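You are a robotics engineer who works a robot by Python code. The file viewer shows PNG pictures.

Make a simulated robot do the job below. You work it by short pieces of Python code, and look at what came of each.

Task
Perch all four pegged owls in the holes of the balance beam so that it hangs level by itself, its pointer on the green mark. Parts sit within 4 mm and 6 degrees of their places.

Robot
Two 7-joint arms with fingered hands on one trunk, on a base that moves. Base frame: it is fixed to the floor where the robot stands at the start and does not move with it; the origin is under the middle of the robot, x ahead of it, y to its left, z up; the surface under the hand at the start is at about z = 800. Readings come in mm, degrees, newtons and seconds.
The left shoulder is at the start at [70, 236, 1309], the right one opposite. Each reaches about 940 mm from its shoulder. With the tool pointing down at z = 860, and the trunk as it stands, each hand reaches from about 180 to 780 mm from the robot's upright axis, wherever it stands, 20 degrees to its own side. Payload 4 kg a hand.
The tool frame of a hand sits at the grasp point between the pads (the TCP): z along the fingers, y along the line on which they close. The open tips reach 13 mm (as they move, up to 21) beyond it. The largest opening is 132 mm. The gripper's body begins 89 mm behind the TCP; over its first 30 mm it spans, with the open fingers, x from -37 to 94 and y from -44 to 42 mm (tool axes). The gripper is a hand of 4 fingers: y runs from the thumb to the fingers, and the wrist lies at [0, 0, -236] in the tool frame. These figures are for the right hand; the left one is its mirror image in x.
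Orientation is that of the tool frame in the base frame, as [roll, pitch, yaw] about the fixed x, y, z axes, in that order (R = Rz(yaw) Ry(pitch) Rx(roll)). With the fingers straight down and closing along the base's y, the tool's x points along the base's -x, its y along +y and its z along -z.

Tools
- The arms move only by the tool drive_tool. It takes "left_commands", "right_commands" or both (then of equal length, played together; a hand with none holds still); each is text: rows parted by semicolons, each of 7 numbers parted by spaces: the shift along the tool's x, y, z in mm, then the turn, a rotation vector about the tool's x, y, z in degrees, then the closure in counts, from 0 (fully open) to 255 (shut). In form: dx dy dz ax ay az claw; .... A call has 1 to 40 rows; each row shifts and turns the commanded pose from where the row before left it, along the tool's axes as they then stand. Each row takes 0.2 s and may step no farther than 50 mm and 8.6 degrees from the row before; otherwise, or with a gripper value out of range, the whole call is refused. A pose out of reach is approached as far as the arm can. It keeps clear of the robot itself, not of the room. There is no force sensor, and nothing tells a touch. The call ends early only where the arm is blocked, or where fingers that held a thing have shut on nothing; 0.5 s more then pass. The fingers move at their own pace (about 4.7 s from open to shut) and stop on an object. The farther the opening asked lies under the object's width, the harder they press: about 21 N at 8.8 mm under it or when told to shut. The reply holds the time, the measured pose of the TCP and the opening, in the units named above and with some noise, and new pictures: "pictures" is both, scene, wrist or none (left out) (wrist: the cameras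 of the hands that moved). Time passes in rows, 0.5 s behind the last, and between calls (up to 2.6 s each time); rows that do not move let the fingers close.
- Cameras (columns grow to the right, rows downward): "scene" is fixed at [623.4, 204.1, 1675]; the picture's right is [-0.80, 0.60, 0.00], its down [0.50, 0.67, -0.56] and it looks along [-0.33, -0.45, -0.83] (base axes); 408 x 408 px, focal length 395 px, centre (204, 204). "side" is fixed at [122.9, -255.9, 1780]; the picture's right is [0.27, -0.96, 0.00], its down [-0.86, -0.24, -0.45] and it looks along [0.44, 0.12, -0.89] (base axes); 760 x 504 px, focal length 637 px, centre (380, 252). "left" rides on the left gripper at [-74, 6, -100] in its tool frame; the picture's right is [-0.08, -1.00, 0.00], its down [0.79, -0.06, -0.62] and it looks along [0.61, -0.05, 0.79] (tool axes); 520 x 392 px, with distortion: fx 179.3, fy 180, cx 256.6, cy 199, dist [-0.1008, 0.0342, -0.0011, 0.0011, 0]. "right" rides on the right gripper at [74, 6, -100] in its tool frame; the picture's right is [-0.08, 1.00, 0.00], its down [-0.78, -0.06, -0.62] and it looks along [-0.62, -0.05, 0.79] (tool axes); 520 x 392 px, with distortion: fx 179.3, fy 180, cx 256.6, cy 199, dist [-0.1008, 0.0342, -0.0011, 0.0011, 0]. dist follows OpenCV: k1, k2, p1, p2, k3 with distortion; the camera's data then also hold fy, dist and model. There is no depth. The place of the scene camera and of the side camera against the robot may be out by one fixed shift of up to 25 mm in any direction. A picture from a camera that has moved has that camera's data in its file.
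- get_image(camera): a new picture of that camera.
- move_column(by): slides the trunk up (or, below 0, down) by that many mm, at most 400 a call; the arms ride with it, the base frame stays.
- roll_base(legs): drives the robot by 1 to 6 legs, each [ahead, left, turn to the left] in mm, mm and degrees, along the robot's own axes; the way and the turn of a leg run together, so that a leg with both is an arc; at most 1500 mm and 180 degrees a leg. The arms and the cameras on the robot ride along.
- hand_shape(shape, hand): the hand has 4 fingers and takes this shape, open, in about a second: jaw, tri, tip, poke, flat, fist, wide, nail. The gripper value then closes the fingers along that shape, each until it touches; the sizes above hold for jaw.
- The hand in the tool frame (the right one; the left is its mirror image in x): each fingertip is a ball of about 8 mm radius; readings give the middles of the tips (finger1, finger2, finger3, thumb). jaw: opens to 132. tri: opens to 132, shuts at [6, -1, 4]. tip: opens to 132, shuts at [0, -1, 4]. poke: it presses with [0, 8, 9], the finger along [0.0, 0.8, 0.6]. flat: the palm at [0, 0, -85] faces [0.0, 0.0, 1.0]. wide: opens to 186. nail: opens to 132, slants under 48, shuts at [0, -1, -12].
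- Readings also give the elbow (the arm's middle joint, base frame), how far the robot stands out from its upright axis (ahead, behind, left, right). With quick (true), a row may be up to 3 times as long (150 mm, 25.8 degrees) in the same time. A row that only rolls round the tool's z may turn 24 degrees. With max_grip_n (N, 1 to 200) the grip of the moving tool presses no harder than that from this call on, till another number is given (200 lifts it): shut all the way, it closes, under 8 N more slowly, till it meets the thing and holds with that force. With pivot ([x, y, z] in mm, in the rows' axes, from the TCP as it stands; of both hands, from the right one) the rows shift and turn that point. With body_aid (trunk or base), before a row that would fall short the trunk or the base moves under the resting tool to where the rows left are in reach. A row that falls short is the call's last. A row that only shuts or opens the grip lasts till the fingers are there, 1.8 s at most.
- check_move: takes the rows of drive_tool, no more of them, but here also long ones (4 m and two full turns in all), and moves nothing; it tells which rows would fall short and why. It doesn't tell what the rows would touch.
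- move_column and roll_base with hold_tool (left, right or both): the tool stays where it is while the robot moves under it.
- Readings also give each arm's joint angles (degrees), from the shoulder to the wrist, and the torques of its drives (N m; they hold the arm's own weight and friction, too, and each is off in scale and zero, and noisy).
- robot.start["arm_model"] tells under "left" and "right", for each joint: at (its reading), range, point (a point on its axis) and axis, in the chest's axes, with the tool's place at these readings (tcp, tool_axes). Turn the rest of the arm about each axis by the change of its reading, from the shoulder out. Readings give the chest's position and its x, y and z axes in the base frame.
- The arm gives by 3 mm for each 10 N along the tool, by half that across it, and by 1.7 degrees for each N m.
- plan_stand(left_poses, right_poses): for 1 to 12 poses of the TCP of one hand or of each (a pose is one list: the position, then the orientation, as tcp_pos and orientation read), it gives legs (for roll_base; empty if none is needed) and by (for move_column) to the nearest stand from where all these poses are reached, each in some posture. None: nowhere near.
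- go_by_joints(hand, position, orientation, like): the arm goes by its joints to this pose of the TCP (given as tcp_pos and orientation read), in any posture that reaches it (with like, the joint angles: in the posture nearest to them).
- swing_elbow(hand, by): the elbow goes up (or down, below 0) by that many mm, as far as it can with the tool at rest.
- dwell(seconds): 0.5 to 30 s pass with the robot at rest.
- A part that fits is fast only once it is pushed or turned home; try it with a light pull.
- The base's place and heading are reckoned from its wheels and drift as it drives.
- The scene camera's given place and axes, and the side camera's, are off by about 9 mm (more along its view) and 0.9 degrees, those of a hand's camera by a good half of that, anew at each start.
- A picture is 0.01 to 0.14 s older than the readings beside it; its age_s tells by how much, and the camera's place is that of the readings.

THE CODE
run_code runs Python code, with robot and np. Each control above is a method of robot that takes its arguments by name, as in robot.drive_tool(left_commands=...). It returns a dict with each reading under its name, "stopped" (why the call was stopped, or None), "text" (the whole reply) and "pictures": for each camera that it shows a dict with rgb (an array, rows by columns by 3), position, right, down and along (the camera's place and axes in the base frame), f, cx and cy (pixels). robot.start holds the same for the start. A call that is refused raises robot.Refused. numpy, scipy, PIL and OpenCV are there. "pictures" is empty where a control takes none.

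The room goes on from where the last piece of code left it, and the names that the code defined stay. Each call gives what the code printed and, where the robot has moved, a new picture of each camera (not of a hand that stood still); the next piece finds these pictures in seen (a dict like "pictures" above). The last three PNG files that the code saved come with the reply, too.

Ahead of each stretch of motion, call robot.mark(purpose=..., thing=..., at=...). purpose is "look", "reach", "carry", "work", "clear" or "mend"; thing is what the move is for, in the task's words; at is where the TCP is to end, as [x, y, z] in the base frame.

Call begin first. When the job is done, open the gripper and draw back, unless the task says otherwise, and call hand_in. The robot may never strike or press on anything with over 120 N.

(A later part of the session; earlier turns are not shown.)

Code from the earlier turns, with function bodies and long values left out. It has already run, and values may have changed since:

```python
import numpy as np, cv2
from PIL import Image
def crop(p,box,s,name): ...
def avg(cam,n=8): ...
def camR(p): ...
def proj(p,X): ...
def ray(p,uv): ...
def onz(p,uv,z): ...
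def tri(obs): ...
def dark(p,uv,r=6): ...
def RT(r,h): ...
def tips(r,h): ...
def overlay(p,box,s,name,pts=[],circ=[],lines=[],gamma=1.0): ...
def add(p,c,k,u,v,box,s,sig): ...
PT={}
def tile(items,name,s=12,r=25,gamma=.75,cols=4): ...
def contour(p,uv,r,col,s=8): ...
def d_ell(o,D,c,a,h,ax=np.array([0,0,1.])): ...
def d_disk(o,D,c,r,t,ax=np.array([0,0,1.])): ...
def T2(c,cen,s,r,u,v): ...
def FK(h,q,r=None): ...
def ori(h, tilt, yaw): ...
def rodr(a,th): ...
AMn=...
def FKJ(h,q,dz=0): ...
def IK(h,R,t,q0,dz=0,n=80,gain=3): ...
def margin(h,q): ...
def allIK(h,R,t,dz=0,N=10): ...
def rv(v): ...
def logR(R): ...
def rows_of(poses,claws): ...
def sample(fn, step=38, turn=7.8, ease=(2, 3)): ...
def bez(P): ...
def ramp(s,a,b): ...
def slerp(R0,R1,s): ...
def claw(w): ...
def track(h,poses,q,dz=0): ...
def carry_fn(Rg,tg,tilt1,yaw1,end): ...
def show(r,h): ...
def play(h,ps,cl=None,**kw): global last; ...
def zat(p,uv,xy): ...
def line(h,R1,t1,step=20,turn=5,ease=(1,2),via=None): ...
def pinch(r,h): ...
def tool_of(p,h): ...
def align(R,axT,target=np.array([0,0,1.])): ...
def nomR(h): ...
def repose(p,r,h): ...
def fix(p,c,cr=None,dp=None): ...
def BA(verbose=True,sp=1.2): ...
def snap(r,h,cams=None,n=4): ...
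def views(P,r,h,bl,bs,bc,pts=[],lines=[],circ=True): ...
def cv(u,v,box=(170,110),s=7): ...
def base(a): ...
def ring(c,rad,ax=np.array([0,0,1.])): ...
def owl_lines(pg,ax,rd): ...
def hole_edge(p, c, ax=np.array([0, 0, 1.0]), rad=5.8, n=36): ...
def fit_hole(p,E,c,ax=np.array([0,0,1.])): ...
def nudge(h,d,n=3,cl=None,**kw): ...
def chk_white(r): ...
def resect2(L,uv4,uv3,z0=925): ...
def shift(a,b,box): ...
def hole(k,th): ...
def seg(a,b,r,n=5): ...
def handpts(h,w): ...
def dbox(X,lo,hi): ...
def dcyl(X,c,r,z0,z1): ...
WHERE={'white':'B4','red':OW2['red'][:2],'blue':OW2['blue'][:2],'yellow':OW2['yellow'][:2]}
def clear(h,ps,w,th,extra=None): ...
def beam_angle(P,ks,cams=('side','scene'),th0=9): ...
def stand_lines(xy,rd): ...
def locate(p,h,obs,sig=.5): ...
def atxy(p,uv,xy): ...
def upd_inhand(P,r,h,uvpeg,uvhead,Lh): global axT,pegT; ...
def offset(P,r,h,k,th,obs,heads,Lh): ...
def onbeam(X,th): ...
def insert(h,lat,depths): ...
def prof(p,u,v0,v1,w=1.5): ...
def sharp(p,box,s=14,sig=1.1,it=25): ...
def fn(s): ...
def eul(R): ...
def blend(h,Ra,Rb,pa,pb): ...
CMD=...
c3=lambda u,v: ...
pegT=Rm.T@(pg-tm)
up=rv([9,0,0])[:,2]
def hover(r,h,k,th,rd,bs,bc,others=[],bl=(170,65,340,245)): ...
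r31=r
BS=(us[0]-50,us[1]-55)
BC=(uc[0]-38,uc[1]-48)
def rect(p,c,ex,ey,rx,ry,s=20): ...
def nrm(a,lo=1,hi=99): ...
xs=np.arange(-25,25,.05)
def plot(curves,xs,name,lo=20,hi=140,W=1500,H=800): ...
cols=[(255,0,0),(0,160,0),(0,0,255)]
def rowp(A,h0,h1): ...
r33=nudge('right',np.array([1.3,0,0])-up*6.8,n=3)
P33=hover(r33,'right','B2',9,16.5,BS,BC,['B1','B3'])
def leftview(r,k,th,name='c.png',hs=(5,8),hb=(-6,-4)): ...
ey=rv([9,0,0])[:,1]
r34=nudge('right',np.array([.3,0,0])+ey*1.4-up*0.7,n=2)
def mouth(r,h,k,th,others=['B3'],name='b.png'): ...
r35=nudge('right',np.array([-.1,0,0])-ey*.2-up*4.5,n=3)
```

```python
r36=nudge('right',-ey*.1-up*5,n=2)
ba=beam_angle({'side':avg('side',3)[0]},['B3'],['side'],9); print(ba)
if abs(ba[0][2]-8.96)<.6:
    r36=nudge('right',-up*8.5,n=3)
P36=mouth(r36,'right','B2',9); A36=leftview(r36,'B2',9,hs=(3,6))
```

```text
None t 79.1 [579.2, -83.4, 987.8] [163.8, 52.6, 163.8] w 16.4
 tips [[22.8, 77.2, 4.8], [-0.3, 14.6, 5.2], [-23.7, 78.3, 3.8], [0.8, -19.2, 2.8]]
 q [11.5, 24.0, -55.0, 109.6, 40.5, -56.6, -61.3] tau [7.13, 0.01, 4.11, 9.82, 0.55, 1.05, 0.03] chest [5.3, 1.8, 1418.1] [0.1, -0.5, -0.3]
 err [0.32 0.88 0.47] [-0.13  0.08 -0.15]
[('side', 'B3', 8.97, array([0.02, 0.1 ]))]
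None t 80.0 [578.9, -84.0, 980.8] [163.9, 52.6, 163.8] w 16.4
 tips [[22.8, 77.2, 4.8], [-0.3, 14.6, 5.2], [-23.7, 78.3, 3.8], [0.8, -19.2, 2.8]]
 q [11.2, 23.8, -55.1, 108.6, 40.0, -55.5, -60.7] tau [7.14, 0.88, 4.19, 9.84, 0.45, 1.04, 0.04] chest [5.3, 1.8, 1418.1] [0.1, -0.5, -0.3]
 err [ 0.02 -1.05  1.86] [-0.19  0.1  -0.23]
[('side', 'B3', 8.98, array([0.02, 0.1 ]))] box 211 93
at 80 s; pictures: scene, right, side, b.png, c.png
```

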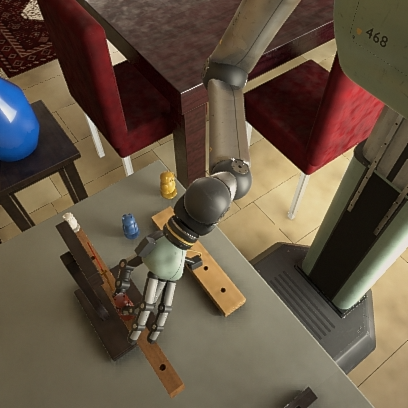

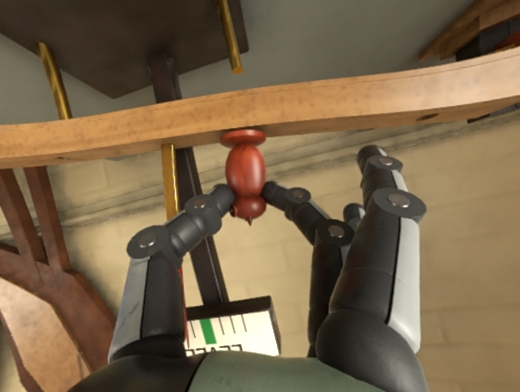

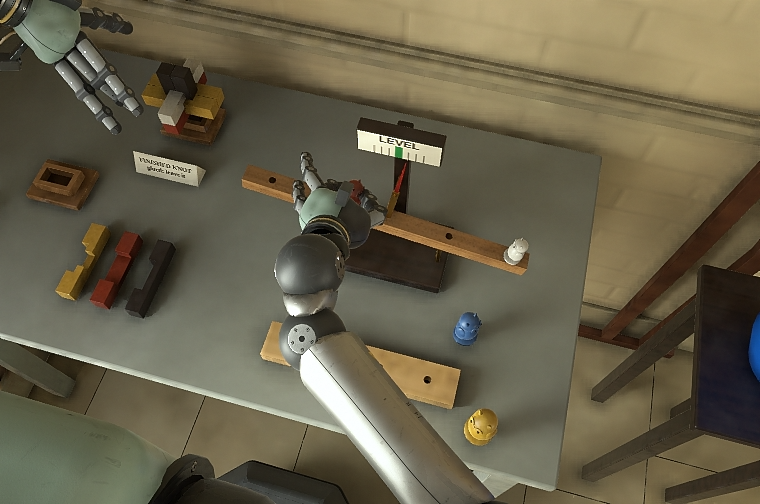

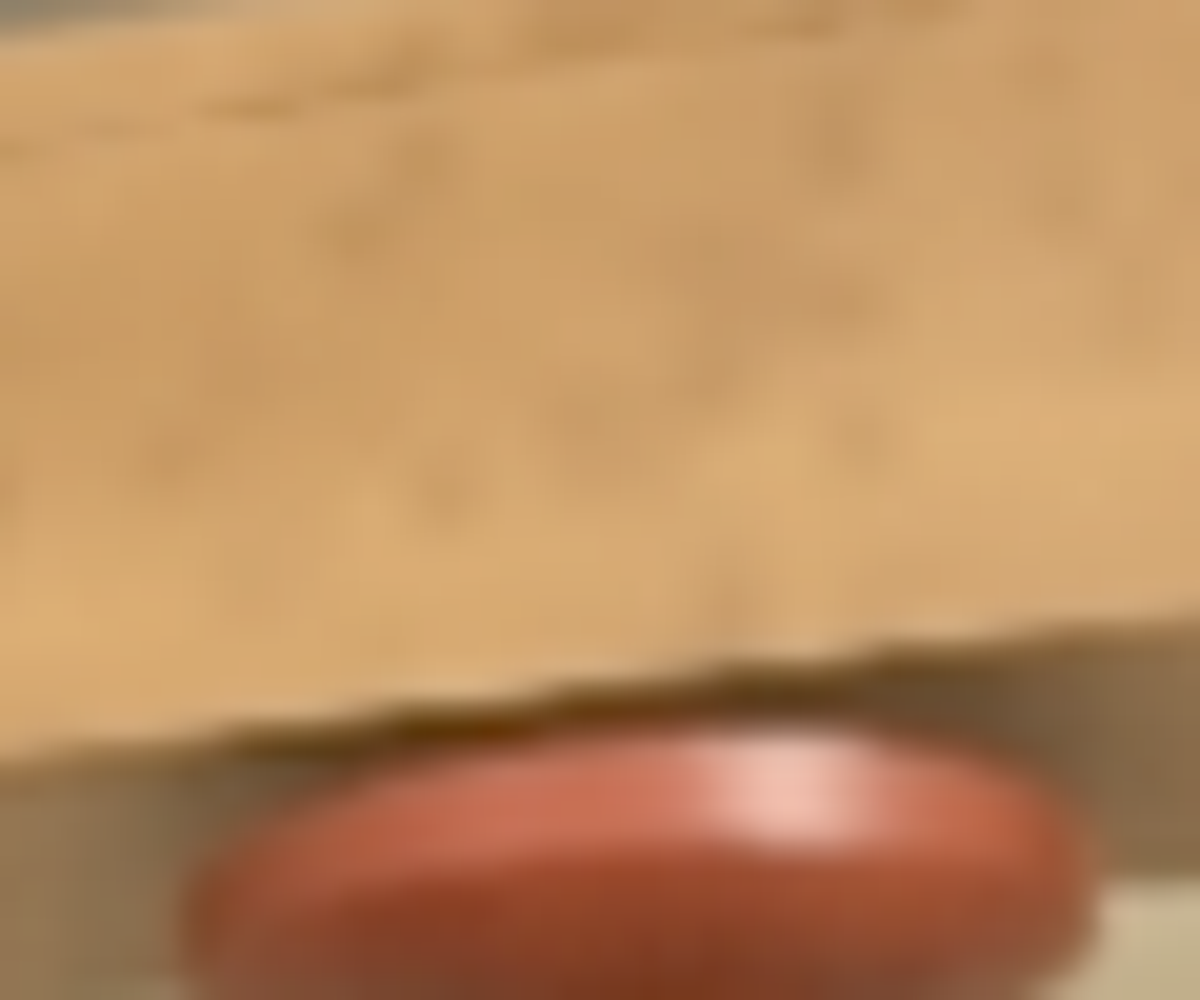

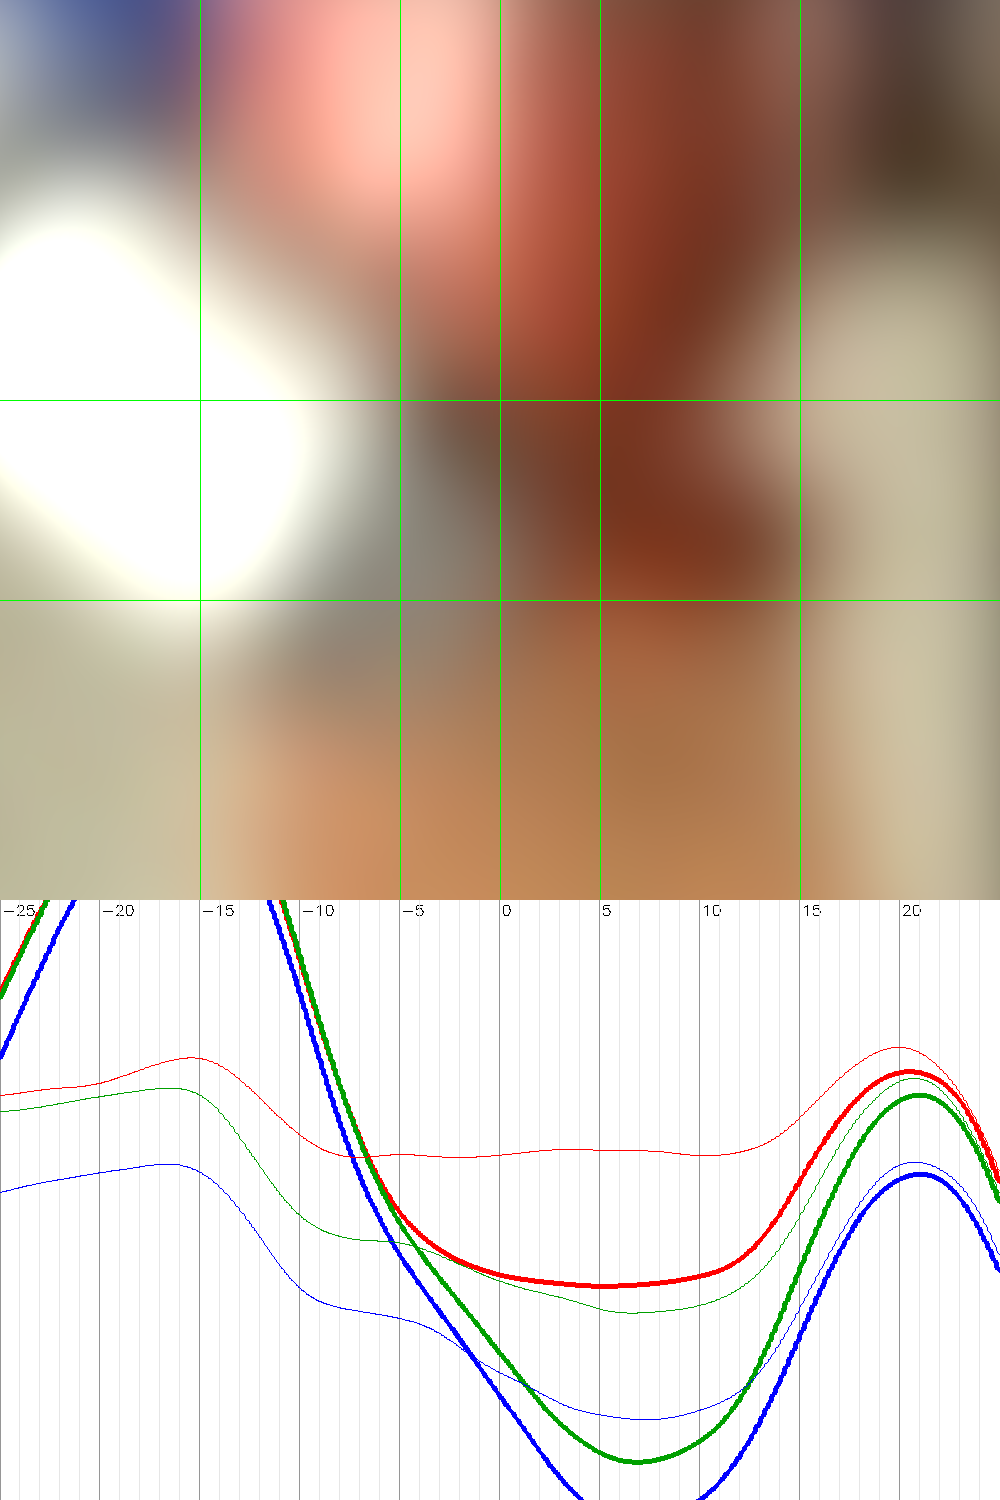

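```python
q0=np.array(r36['right_joint angles']); print(AMn['right']['rg'].T)
PN=np.array([0,-1.2,4.2])
WHERE['red']='B2'; Y0=WHERE['yellow']; WHERE['yellow']=None
Rc,tc=CMD['right']
for tilt in (30,40,50):
  for yaw in (15,30,45,60,75,90):
    R=ori('right',tilt,yaw); t=np.array([331.2,-341.4,872])-R@PN
    T=track('right',[(slerp(Rc,R,s),tc*(1-s)+t*s) for s in np.linspace(0,1,8)],q0); q,e=IK('right',R,t,T[-1,:7])
    R2=rv([9,0,0])@R; t2=hole('B3',9)+up*53-R2@PN
    q2,e2=IK('right',R2,t2,q)
    c1=clear('right',[(R,t)]*2,45,9); c2=clear('right',[(R2,t2)]*2,45,9)
    print(tilt,yaw,'pick',q.round(),round(e),round(margin('right',q)),min(c1.items(),key=lambda x:x[1]),'| place',q2.round(),round(e2),round(margin('right',q2)),sorted(c2.items(),key=lambda x:x[1])[:3])
WHERE['yellow']=Y0
```

```text
[[ -66.  -23. -147.    2.  -84. -115. -172.]
 [ 170.  147.  147.  144.   84.  115.  172.]]
30 15 pick [ -9.  82. -58. 123.   6. -31. -21.] 0 21 ('rack', 47) | place [ 33.  56. -50. 103. -47. -28.   4.] 0 37 [('stem', -6), ('white', 30), ('red', 32)]
30 30 pick [ -7.  85. -57. 120.  -0. -20. -29.] 0 24 ('rack', 52) | place [ 35.  57. -51.  99. -47. -16. -12.] 0 37 [('stem', 17), ('white', 32), ('beam', 41)]
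30 45 pick [ -6.  85. -54. 116.  -9.  -9. -39.] 0 28 ('table', 55) | place [ 39.  58. -55.  93. -49.  -5. -26.] 0 35 [('white', 40), ('beam', 41), ('stem', 41)]
30 60 pick [ -3.  84. -50. 112. -20.  -0. -51.] 0 32 ('table', 55) | place [ 47.  56. -63.  86. -51.   7. -41.] 0 33 [('beam', 42), ('white', 52), ('stem', 64)]
30 75 pick [  2.  81. -48. 107. -34.   6. -64.] 0 37 ('table', 55) | place [ 58.  53. -76.  77. -54.  18. -55.] 0 30 [('beam', 43), ('white', 48), ('blue', 66)]
30 90 pick [ 14.  77. -54. 101. -47.  10. -78.] 0 37 ('rack', 51) | place [ 69.  48. -90.  67. -57.  30. -69.] 0 27 [('white', 42), ('beam', 43), ('blue', 55)]
40 15 pick [-10.  80. -67. 120.  27. -23. -32.] 0 24 ('rack', 47) | place [ 23.  59. -48. 108. -28. -29.  -6.] 0 36 [('stem', -3), ('white', 27), ('red', 35)]
40 30 pick [ -9.  84. -64. 116.  18. -10. -36.] 0 28 ('table', 51) | place [ 24.  60. -47. 102. -31. -14. -19.] 0 42 [('stem', 20), ('white', 26), ('beam', 41)]
40 45 pick [ -7.  85. -61. 112.   6.   2. -43.] 0 32 ('table', 51) | place [ 28.  60. -48.  95. -37.   1. -32.] 0 47 [('white', 32), ('beam', 41), ('stem', 44)]
40 60 pick [ -4.  84. -56. 106.  -8.  12. -53.] 0 38 ('table', 51) | place [ 37.  58. -55.  85. -45.  14. -46.] 0 39 [('beam', 42), ('white', 44), ('stem', 66)]
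40 75 pick [  1.  80. -51. 100. -27.  20. -67.] 0 44 ('table', 51) | place [ 52.  54. -71.  73. -50.  28. -59.] 0 34 [('white', 32), ('beam', 43), ('blue', 64)]
40 90 pick [ 16.  76. -58.  93. -44.  24. -83.] 0 40 ('table', 51) | place [ 66.  47. -91.  59. -54.  43. -74.] 0 30 [('white', 23), ('beam', 43), ('blue', 52)]
50 15 pick [-13.  76. -71. 114.  42. -13. -38.] 0 30 ('table', 47) | place [ 17.  61. -53. 109.  -6. -26. -16.] 0 35 [('stem', 0), ('white', 22), ('beam', 38)]
50 30 pick [-11.  80. -69. 110.  31.   0. -39.] 0 34 ('table', 47) | place [ 19.  63. -51. 103. -12.  -8. -24.] 0 41 [('white', 20), ('stem', 23), ('beam', 41)]
50 45 pick [ -8.  82. -65. 105.  18.  13. -44.] 0 39 ('table', 47) | place [ 22.  61. -49.  94. -23.   9. -34.] 0 50 [('white', 25), ('beam', 41), ('stem', 47)]
50 60 pick [ -5.  82. -59. 100.   1.  25. -54.] 0 44 ('table', 47) | place [ 31.  58. -52.  82. -36.  23. -49.] 0 48 [('white', 35), ('beam', 42), ('blue', 66)]
50 75 pick [  1.  78. -54.  93. -22.  34. -70.] 0 51 ('table', 47) | place [ 47.  53. -68.  67. -46.  39. -63.] 0 38 [('white', 22), ('beam', 43), ('blue', 63)]
50 90 pick [ 21.  73. -66.  84. -44.  38. -88.] 0 40 ('table', 47) | place [ 64.  43. -95.  50. -49.  58. -76.] 0 35 [('white', 9), ('beam', 43), ('blue', 50)]
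at 80 s; pictures: none, as the robot has not moved
```

```python
def sim(F,R,t,pg,ax,sc,cen,half,s,w=22):
    H=handpts('right',w); H=H[26:]  # without open spare fingers
    ex=[]
    for x in (-23,23): ex+=seg((x,77,5),(x,84,-12),8,4)+seg((x,84,-12),(x,70,-45),9,5)+seg((x,70,-45),(x,35,-85),10,6)
    H=np.vstack([H,ex]); S=[(R@x[:3]+t,x[3],(120,120,120)) for x in H]
    S+=[(pg+ax*(20+29*sc),21*sc,(230,190,0)),(pg+ax*(20+63*sc),17.5*sc,(255,220,0))]+[(x,1.5,(255,120,0)) for rr in (20*sc,17*sc,14*sc) for x in ring(pg+ax*21,rr,ax)]+[(pg+ax*k,4.5,(255,0,255)) for k in (4,8,12,16)]
    box=(int(cen[0])-half,int(cen[1])-half,int(cen[0])+half,int(cen[1])+half); im=overlay(F,box,s,None,gamma=.7)
    for X,rad,col in sorted(S,key=lambda a:-np.linalg.norm(a[0]-F['position'])):
        u=(proj(F,X)[0]-box[:2])*s; rr=rad*F['f']/((X-F['position'])@F['along'])*s
        cv2.circle(im,(int(u[0]),int(u[1])),int(rr),col,-1); cv2.circle(im,(int(u[0]),int(u[1])),int(rr),(0,0,0),1)
    return im
Fs=fix(P33['side'],'side');Fc=fix(P33['scene'],'scene');Fl=fix(P33['left'],'left')
rows=[]
for yaw in (30,45,60,75,90):
    R2=rv([9,0,0])@ori('right',42,yaw); pg=hole('B3',9)+up*4; t2=pg+up*72-R2@PN
    rows.append(np.vstack([sim(F,R2,t2,pg,up,1,proj(F,pg+up*30)[0],hf,360/(2*hf)) for F,hf in ((Fs,45),(Fc,30),(Fl,30))]))
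Image.fromarray(np.hstack(rows)).save('a.png')
```

```text
at 80 s; pictures: a.png
```

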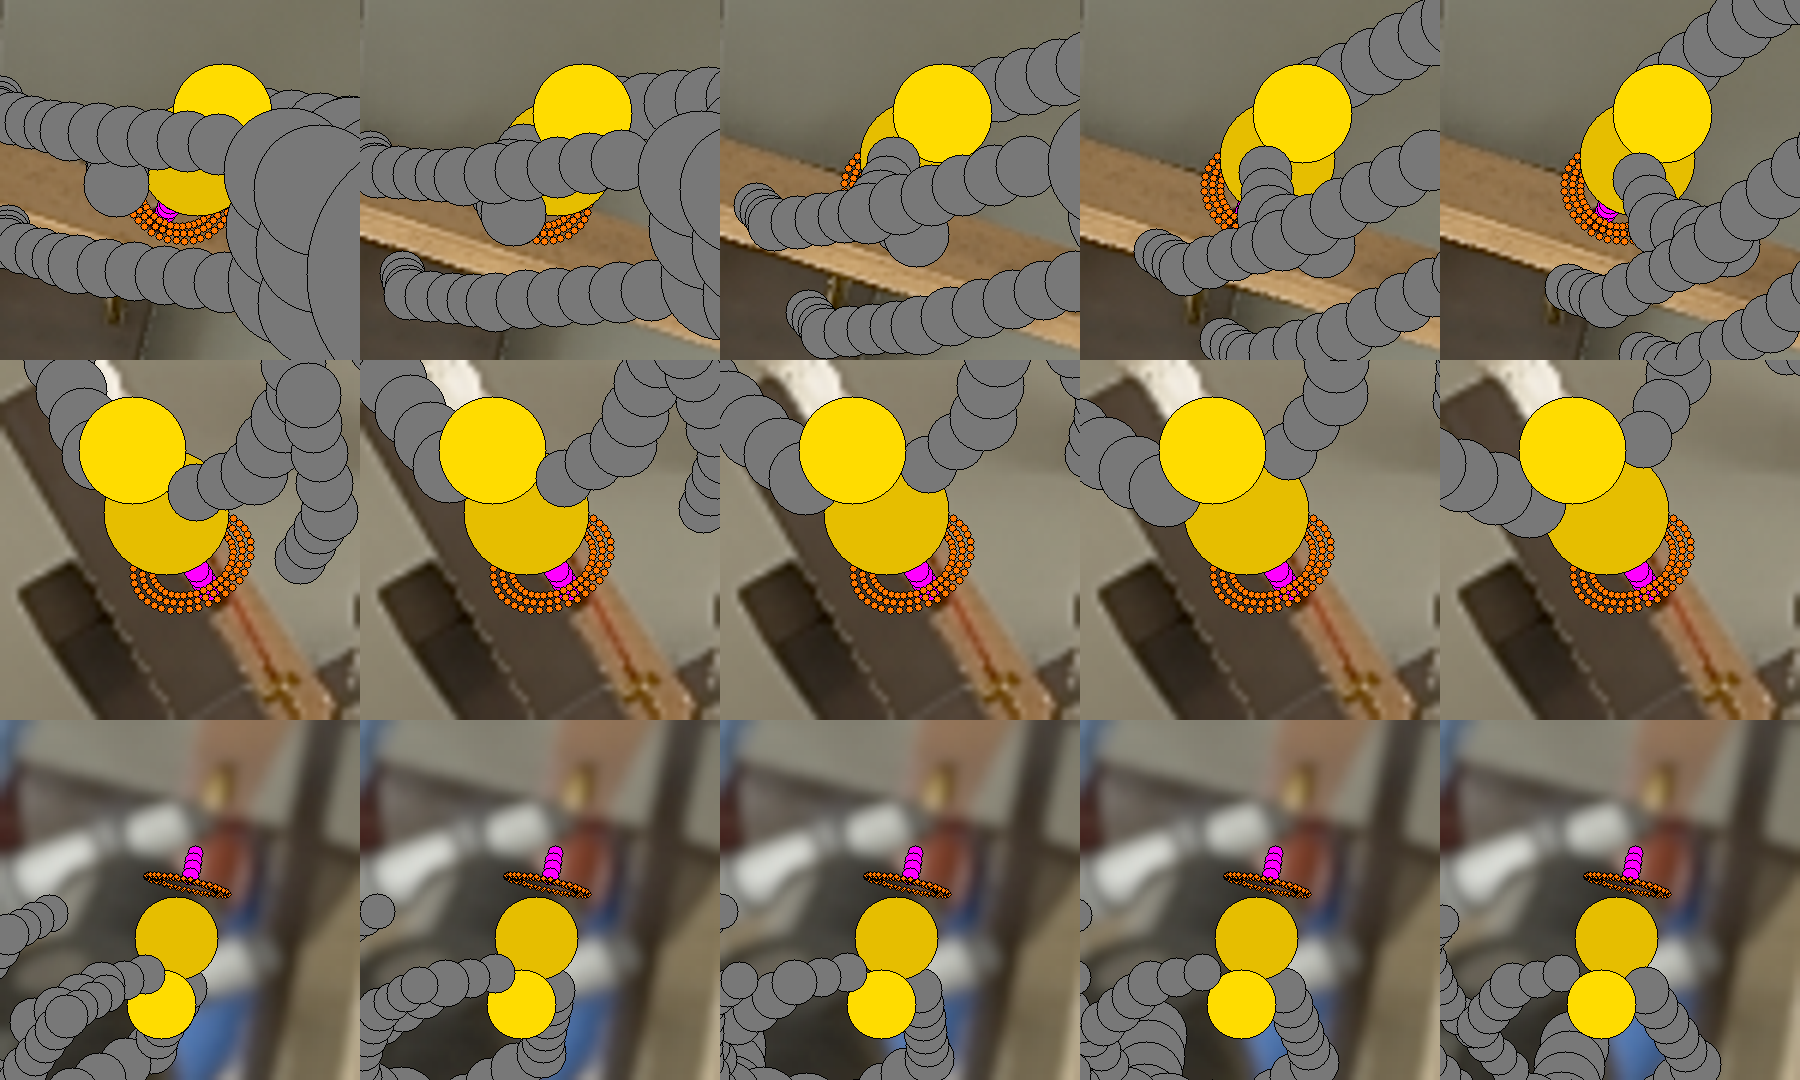

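```python
Rc,tc=CMD['right']; tc=tc-up*2
RY=ori('right',38,70); tY=np.array([331.0,-341.4,872])-RY@PN
tpre=tY-RY[:,2]*22
Rf=blend('right',Rc,RY,(54,4,0),(38,70,0))
pos=bez([tc,tc-Rc[:,2]*110,np.array([400,-260,1040]),tpre-RY[:,2]*90,tpre])
ps=sample(lambda s:(Rf(ramp(s,.08,.85)),pos(s)),step=36,turn=7.5,ease=(2,3))
print(len(ps)); print(clear('right',ps[:3],38,9)); print(clear('right',ps[2:],56,9))
print(np.array([p[1] for p in ps]).round())
cl=[claw(38)]*2+[claw(54)]*(len(ps)-3)
print(robot.check_move(right_commands=rows_of([CMD['right']]+ps,[claw(38)]+cl))['text'])
print(track('right',ps,q0).round())
overlay(fix(P36['side'],'side'),(430,290,530,460),7,'a.png',lines=stand_lines((331,-341.4),21)+stand_lines((469,-291.9),18.3),gamma=.6)
```

```text
17
{'table': 159, 'rack': 136, 'plate': 141, 'dial': 66, 'beam': 18, 'stem': 9, 'white': 175, 'red': -3, 'blue': 158, 'yellow': 250}
{'table': 69, 'rack': 81, 'plate': 160, 'dial': 76, 'beam': 54, 'stem': 22, 'white': 147, 'red': 21, 'blue': 98, 'yellow': 5}
[[ 579.  -83.  977.]
 [ 569.  -84.  984.]
 [ 550.  -91.  995.]
 [ 523. -108. 1007.]
 [ 497. -131. 1015.]
 [ 473. -157. 1018.]
 [ 451. -185. 1018.]
 [ 430. -213. 1015.]
 [ 410. -242. 1010.]
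 [ 391. -271. 1002.]
 [ 372. -299.  990.]
 [ 354. -325.  976.]
 [ 339. -347.  958.]
 [ 328. -361.  939.]
 [ 323. -366.  917.]
 [ 323. -361.  900.]
 [ 324. -356.  893.]]
every row is in reach
right fingertips at the last pose, as now bent (base frame): [[246.0, -344.0, 876.0], [312.0, -348.0, 889.0], [258.0, -310.0, 904.0], [343.0, -360.0, 891.0]]
[[ 11.  24. -54. 108.  38. -55. -59.   0.  36.]
 [ 10.  25. -55. 110.  41. -56. -61.   0.  34.]
 [  9.  27. -57. 115.  46. -57. -64.   0.  29.]
 [  4.  36. -51. 123.  29. -56. -55.   0.  21.]
 [  0.  46. -45. 129.  10. -53. -41.   0.  15.]
 [ -3.  57. -40. 132.  -1. -45. -31.   0.  12.]
 [ -6.  68. -38. 134.  -4. -36. -26.   0.  10.]
 [ -9.  78. -38. 134.  -2. -26. -25.   0.  10.]
 [-12.  87. -39. 132.   1. -16. -26.   0.  12.]
 [-13.  94. -42. 129.   3.  -6. -29.   0.  15.]
 [-12.  98. -45. 126.   4.   2. -33.   0.  18.]
 [-12.  99. -47. 121.   1.  10. -38.   0.  23.]
 [-12.  98. -46. 116.  -5.  16. -45.   0.  28.]
 [-11.  95. -44. 112. -14.  19. -54.   0.  32.]
 [-10.  91. -44. 109. -17.  19. -58.   0.  35.]
 [ -9.  88. -45. 106. -19.  18. -60.   0.  38.]
 [ -8.  86. -45. 106. -20.  17. -61.   0.  38.]]
at 80 s; pictures: scene, side, a.png
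```

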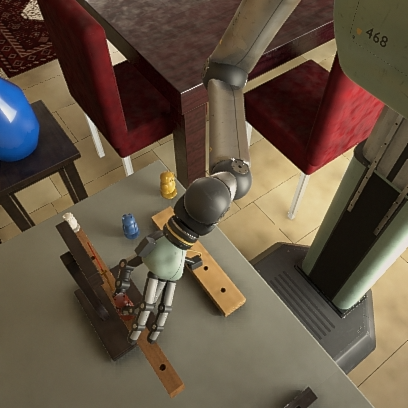

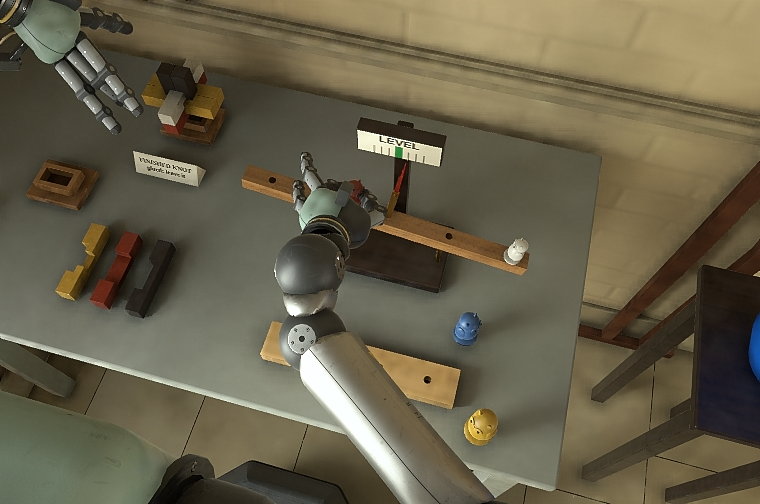

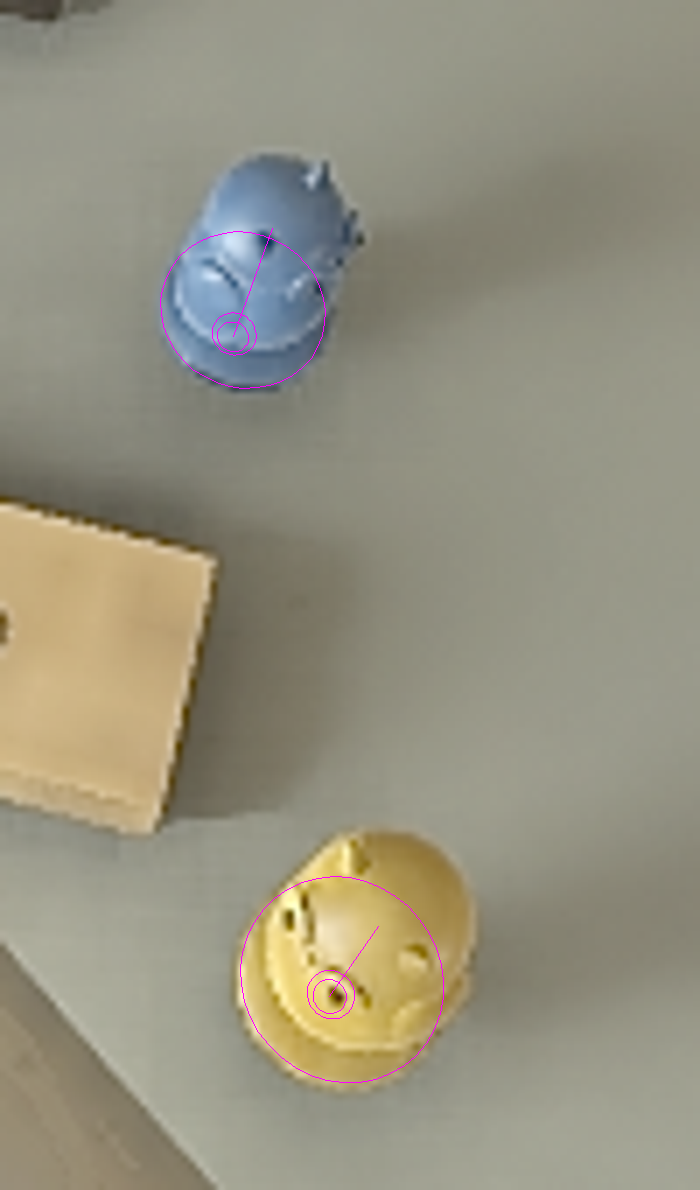

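```python
RY=ori('right',38,85); tY=np.array([330.7,-341.2,872])-RY@PN
tpre=tY-RY[:,2]*24
Rf=blend('right',Rc,RY,(54,4,0),(38,85,0))
pos=bez([tc,tc-Rc[:,2]*110,np.array([430,-270,1030]),tpre-RY[:,2]*90,tpre])
ps=sample(lambda s:(Rf(ramp(s,.08,.85)),pos(s)),step=36,turn=7.8,ease=(2,3))
cl=[claw(38)]*2+[claw(54)]*(len(ps)-3)
print(len(ps),clear('right',ps[:3],38,9),clear('right',ps[2:-3],54,9),clear('right',ps[-4:],54,9))
ck=robot.check_move(right_commands=rows_of([CMD['right']]+ps,[claw(38)]+cl))['text']; print(ck)
assert 'every row is in reach' in ck
r=nudge('right',-up*2,n=1)
robot.mark(purpose='clear',thing='red owl',at=[float(v) for v in tc])
r37=play('right',[CMD['right']]*2,claw(38))
P37=snap(r37,'right',['right','side'],2)
overlay(P37['right'],(170,65,340,245),5,'a.png',gamma=.7)
print(beam_angle(P37,['B3'],['side'],9))
if r37['right_width']>34:
    robot.mark(purpose='reach',thing='yellow owl',at=[float(v) for v in tY])
    r38=play('right',ps,cl)
```

```text
18 {'table': 159, 'rack': 136, 'plate': 141, 'dial': 66, 'beam': 18, 'stem': 9, 'white': 175, 'red': -3, 'blue': 158, 'yellow': 250} {'table': 115, 'rack': 117, 'plate': 159, 'dial': 75, 'beam': 52, 'stem': 20, 'white': 129, 'red': 18, 'blue': 89, 'yellow': 26} {'table': 71, 'rack': 77, 'plate': 208, 'dial': 276, 'beam': 163, 'stem': 289, 'white': 160, 'red': 326, 'blue': 92, 'yellow': 4}
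every row is in reach
right fingertips at the last pose, as now bent (base frame): [[249.0, -367.0, 877.0], [315.0, -354.0, 890.0], [252.0, -331.0, 905.0], [347.0, -358.0, 892.0]]
None t 80.5 [578.6, -82.5, 977.5] [163.9, 52.6, 163.9] w 16.4
 tips [[22.8, 77.2, 4.8], [-0.3, 14.6, 5.2], [-23.7, 78.3, 3.8], [0.8, -19.2, 2.8]]
 q [11.1, 23.7, -55.0, 108.2, 39.6, -55.2, -60.4] tau [7.05, 0.15, 4.15, 9.67, 0.55, 0.96, 0.04] chest [5.3, 1.8, 1418.1] [0.1, -0.5, -0.3]
 err [-0.28  0.13  0.54] [-0.19  0.1  -0.13]
None t 82.2 [578.4, -82.5, 977.8] [163.9, 52.6, 163.8] w 37.8
 tips [[23.8, 99.9, -10.2], [0.6, 26.9, 5.6], [-22.4, 101.1, -11.1], [-0.7, -28.7, 3.3]]
 q [11.1, 23.7, -55.0, 108.2, 39.7, -55.2, -60.4] tau [7.15, 0.37, 3.96, 9.3, 0.53, 0.78, 0.0] chest [5.1, 1.8, 1418.1] [0.1, -0.5, -0.3]
 err [-0.48  0.13  0.84] [-0.19  0.1  -0.23]
[('side', 'B3', 8.97, array([0.02, 0.1 ]))]
None t 86.5 [327.2, -361.5, 895.1] [179.6, 38.0, -95.1] w 53.1
 tips [[22.5, 103.1, -12.6], [0.1, 34.7, 5.7], [-22.8, 102.4, -11.6], [0.4, -35.4, 2.5]]
 q [-6.3, 78.2, -32.8, 98.7, -45.7, 20.4, -79.1] tau [4.63, 16.72, 5.79, 1.79, 0.09, 0.47, 0.03] chest [3.6, -1.2, 1419.3] [0.1, -0.5, -0.3]
 err [-0.79 -3.11  0.88] [0.03 0.31 0.15]
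at 87 s; pictures: scene, right, side, a.png
```

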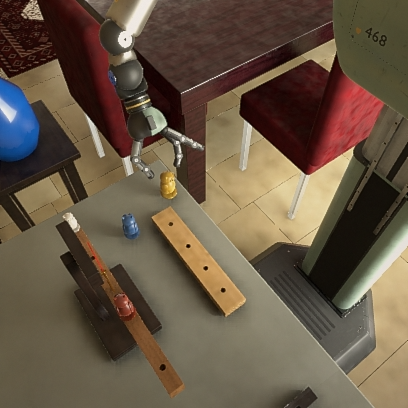

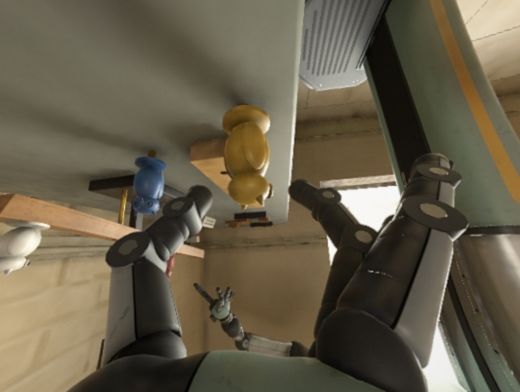

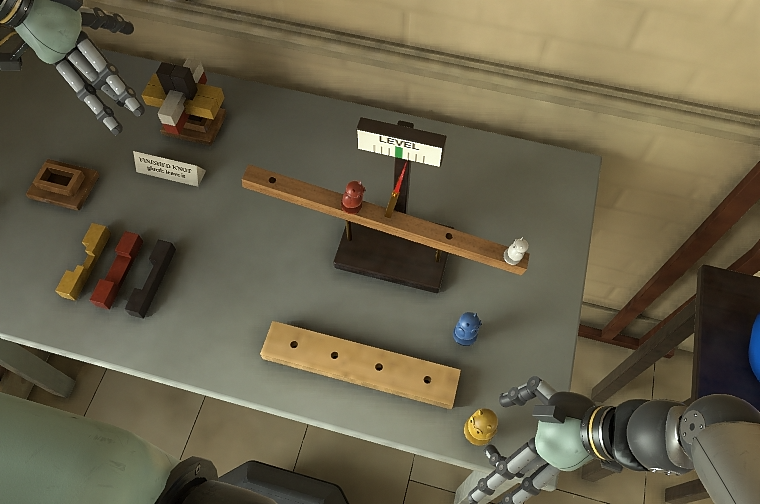

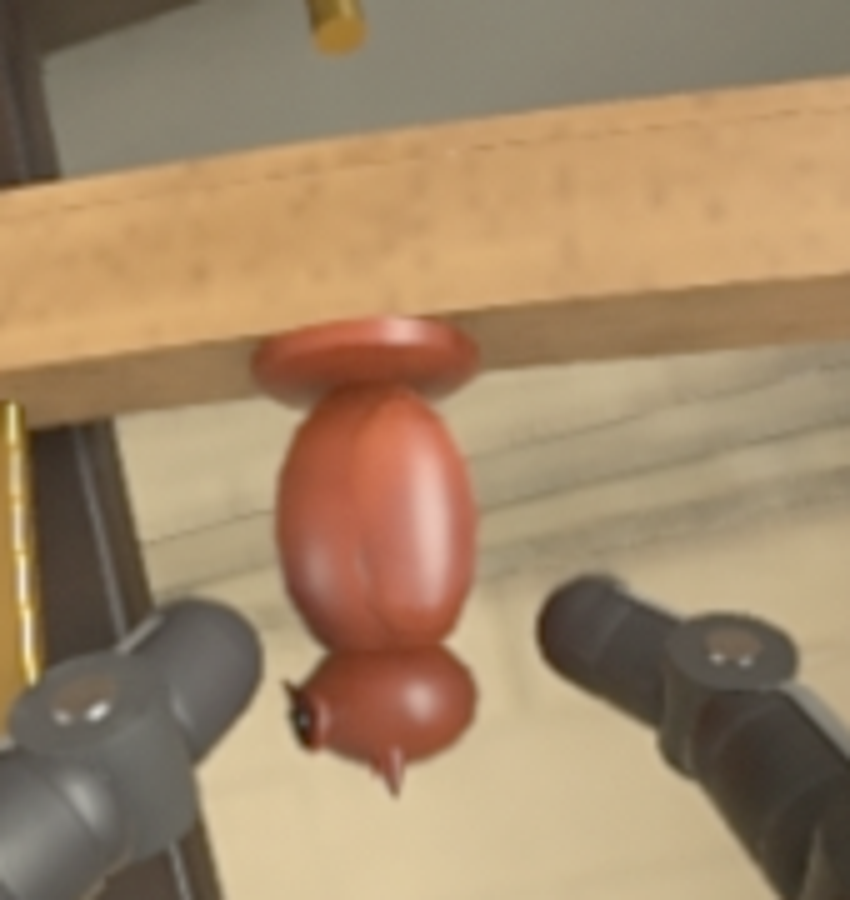

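```python
P38=snap(r38,'right',['right','side','scene'],8); print('given-read',P38['right']['given']-P38['right']['position'])
Ls=stand_lines((330.7,-341.2),21)+stand_lines((469,-291.9),18.3)
views(P38,r38,'right',(165,85,335,235),(445,380),(130,140),lines=Ls,pts=[[330.7,-341.2,882.5],[330.7,-341.2,848]]+[PT[k] for k in ('Kfr','Knr')])
print({k:v for k,v in PT.items()}); print(tips(r38,'right'))
```

```text
given-read [0.64 0.76 0.33]
{'B1': array([581.23,  34.39, 924.51]), 'B2': array([581.16, -89.31, 924.57]), 'B3': array([ 581.23, -245.42,  924.52]), 'B4': array([ 581.45, -345.2 ,  924.31]), 'Dbl': array([ 590.94,  -91.82, 1069.73]), 'Dbr': array([ 590.91, -203.11, 1069.67]), 'Dtl': array([ 591.84,  -91.91, 1109.74]), 'Dtr': array([ 592.07, -202.61, 1109.86]), 'Kfl': array([409.61,   2.67, 825.94]), 'Kfr': array([ 410.23, -297.46,  825.96]), 'Knl': array([353.62,   2.44, 827.2 ]), 'Knr': array([ 354.36, -297.22,  827.87]), 'PV': array([ 580.61, -146.6 ,  994.6 ]), 'Pnl': array([532.58, -58.97, 819.39]), 'Pnr': array([ 532.99, -236.5 ,  819.31]), 'R1': array([381.43, -42.31, 825.96]), 'R2': array([ 381.4 , -107.44,  826.02]), 'R3': array([ 381.31, -177.33,  826.02]), 'R4': array([ 381.3 , -252.37,  826.05]), 'ST': array([ 581.27, -147.52,  924.33]), 'Tk': array([353.54,   2.81, 801.35]), 'Tp': array([533.23, -59.65, 801.41]), 'wbody': array([406.85,  63.48, 811.22]), 'wdisk': array([406.02,  44.52, 813.15]), 'weye1': array([406.37,  85.18, 822.84]), 'weye2': array([397.26,  84.79, 818.83]), 'whead': array([406.05,  83.92, 810.97]), 'wpeg': array([405.51,  25.05, 816.51]), 'C1': array([581.42,  42.88, 953.85]), 'C2': array([581.36, -79.16, 934.89]), 'C3': array([ 580.92, -233.2 ,  910.94]), 'rbody': array([ 389.39, -104.47,  842.91]), 'rdisk': array([410.74, -96.52, 843.59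]), 'rhead': array([ 366.96, -112.29,  840.33]), 'rpeg': array([429.43, -89.92, 844.28])}
[[ 222.29 -378.17  891.74]
 [ 292.89 -355.14  890.74]
 [ 226.21 -342.06  918.84]
 [ 362.56 -363.27  892.69]]
at 87 s; pictures: a.png, c.png
```

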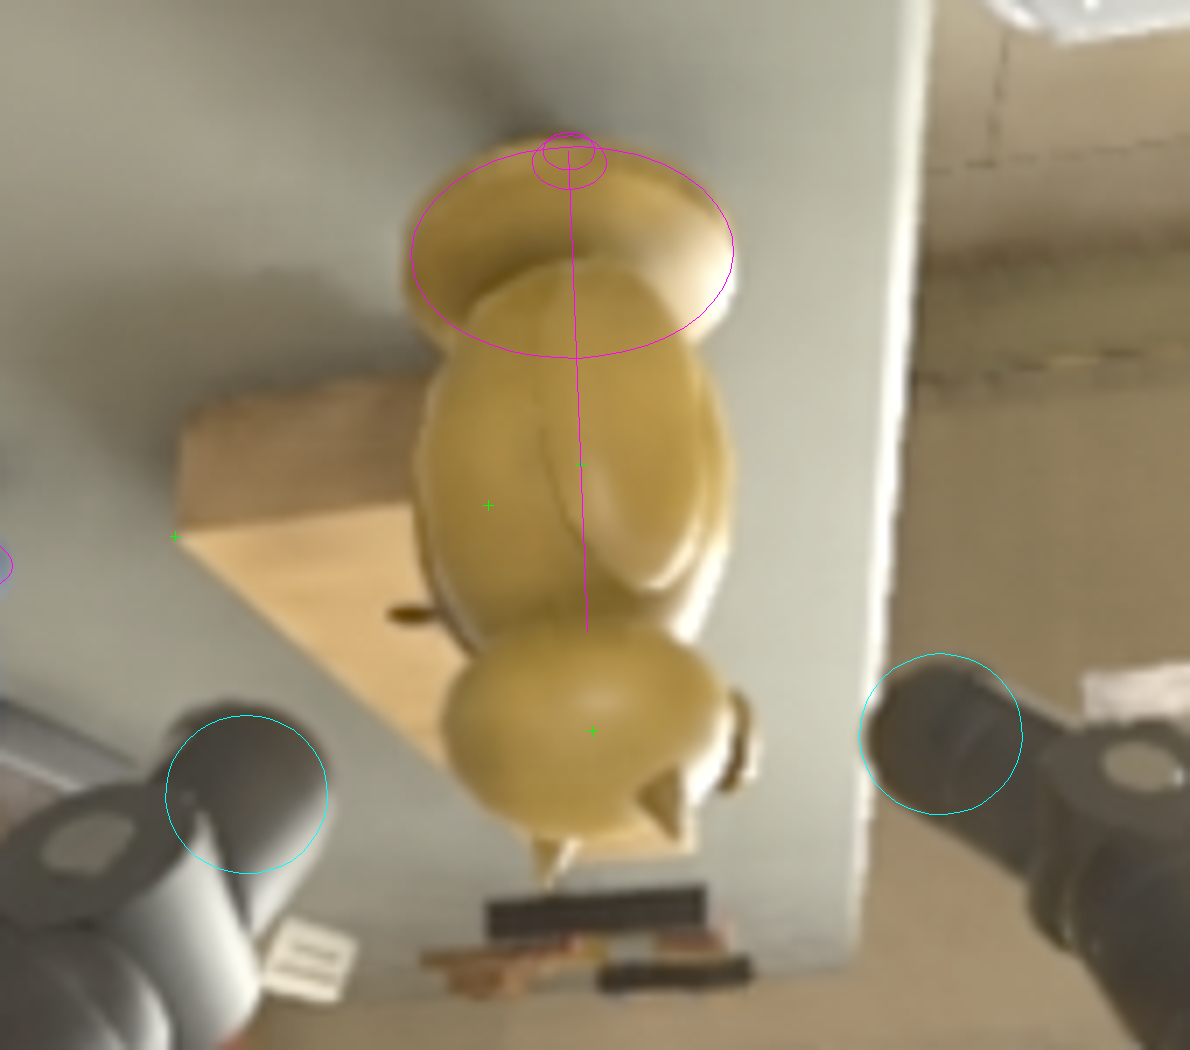

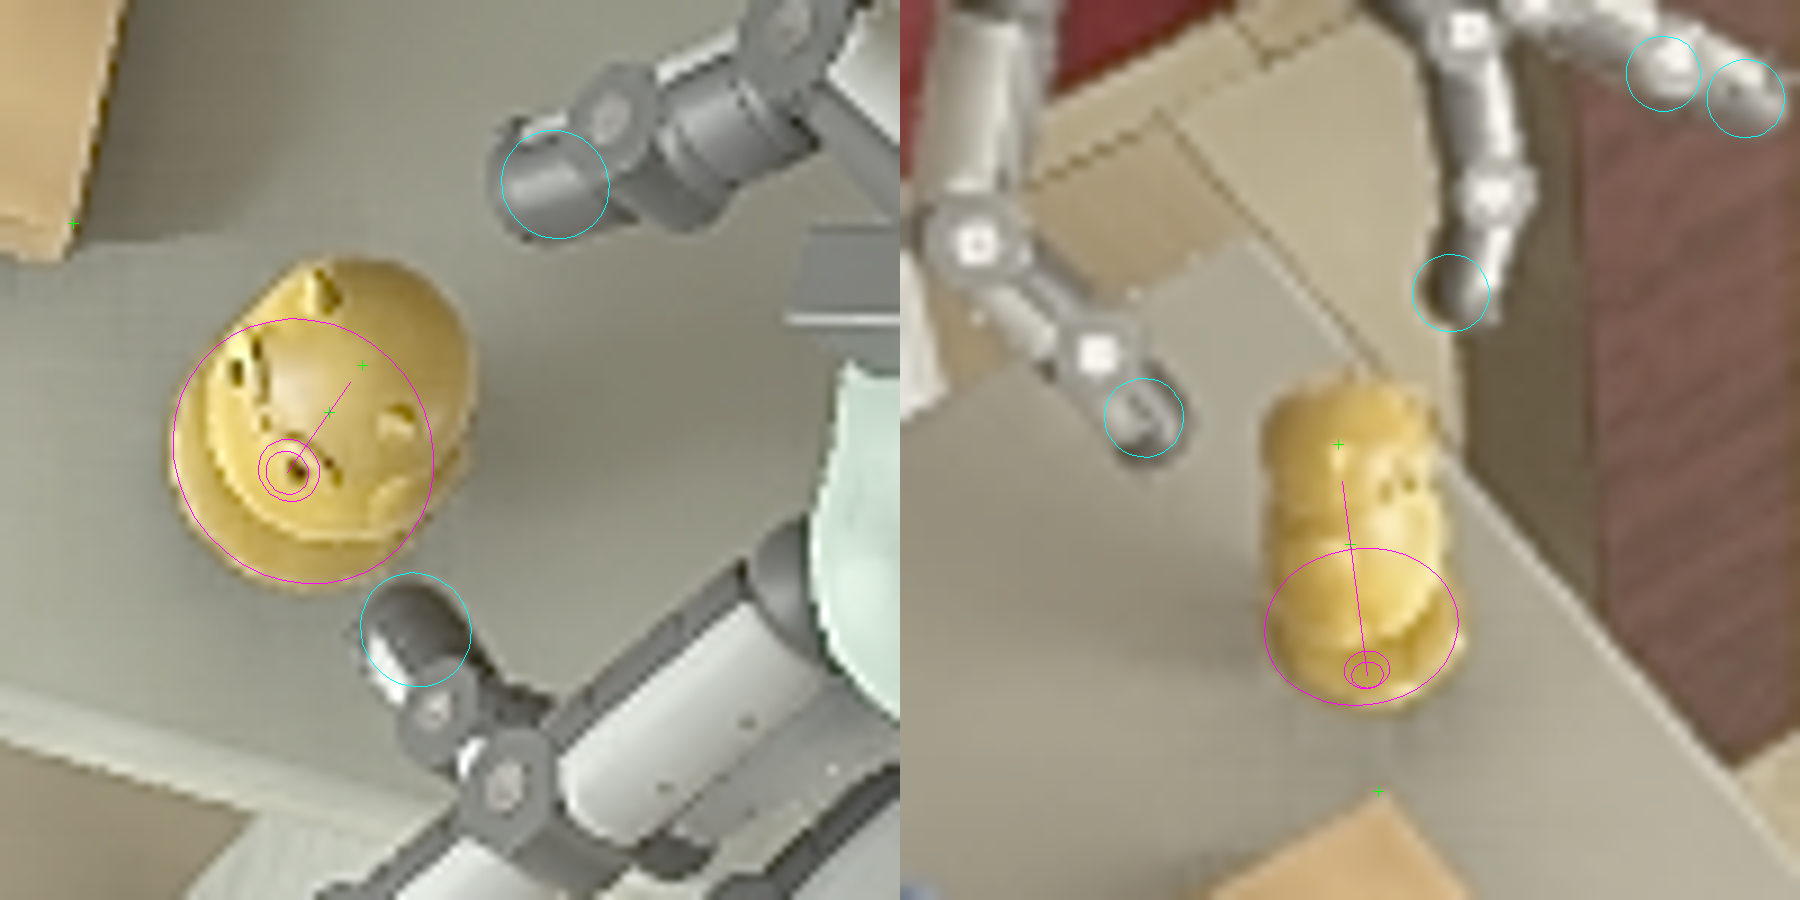

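```python
PN=np.array([0,-.8,4.2])
RY=ori('right',50,85); fw=np.array([np.cos(np.radians(85)),np.sin(np.radians(85)),0])
tY=np.array([330.9,-341.0,872])+.4*fw-RY@PN
ps=line('right',RY,tY,step=9,turn=4,ease=(1,2))
print(len(ps),clear('right',ps,50,9))
robot.mark(purpose='reach',thing='yellow owl',at=[float(v) for v in tY])
r39=play('right',ps,[claw(54)]*(len(ps)-3)+[claw(44)]*2)
P39=snap(r39,'right',['right','side','scene'],8); print('given-read',P39['right']['given']-P39['right']['position'])
Ls=stand_lines((330.9,-341.0),21.5)+[tips(r39,'right')[[1,3]]]
views(P39,r39,'right',(165,75,335,245),(445,380),(130,140),lines=Ls,pts=[[330.9,-341.0,882.5],[330.9,-341.0,872]]+[PT[k] for k in ('Kfr','R4')]); print(tips(r39,'right'),pinch(r39,'right'))
```

```text
6 {'table': 47, 'rack': 53, 'plate': 194, 'dial': 292, 'beam': 160, 'stem': 287, 'white': 164, 'red': 319, 'blue': 83, 'yellow': 0}
None t 88.0 [330.2, -345.0, 875.6] [-180.0, 49.7, -94.7] w 44.3
 tips [[22.9, 99.3, -9.3], [-0.3, 27.7, 5.2], [-23.1, 100.9, -11.3], [-0.1, -31.9, 3.2]]
 q [-1.9, 70.2, -36.2, 86.0, -49.7, 32.5, -89.1] tau [4.29, 17.87, 5.9, 2.43, 0.09, 0.64, 0.04] chest [3.6, -1.1, 1419.3] [0.1, -0.5, -0.3]
 err [ 0.34 -1.26  0.9 ] [-0.3   0.03  0.3 ]
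given-read [-1.15 -0.48  0.16]
[[ 229.44 -358.69  864.15]
 [ 302.93 -338.58  872.47]
 [ 230.16 -330.43  900.53]
 [ 362.2  -345.12  873.61]] [ 332.57 -341.85  873.04]
at 88 s; pictures: scene, right, side, a.png, c.png
```

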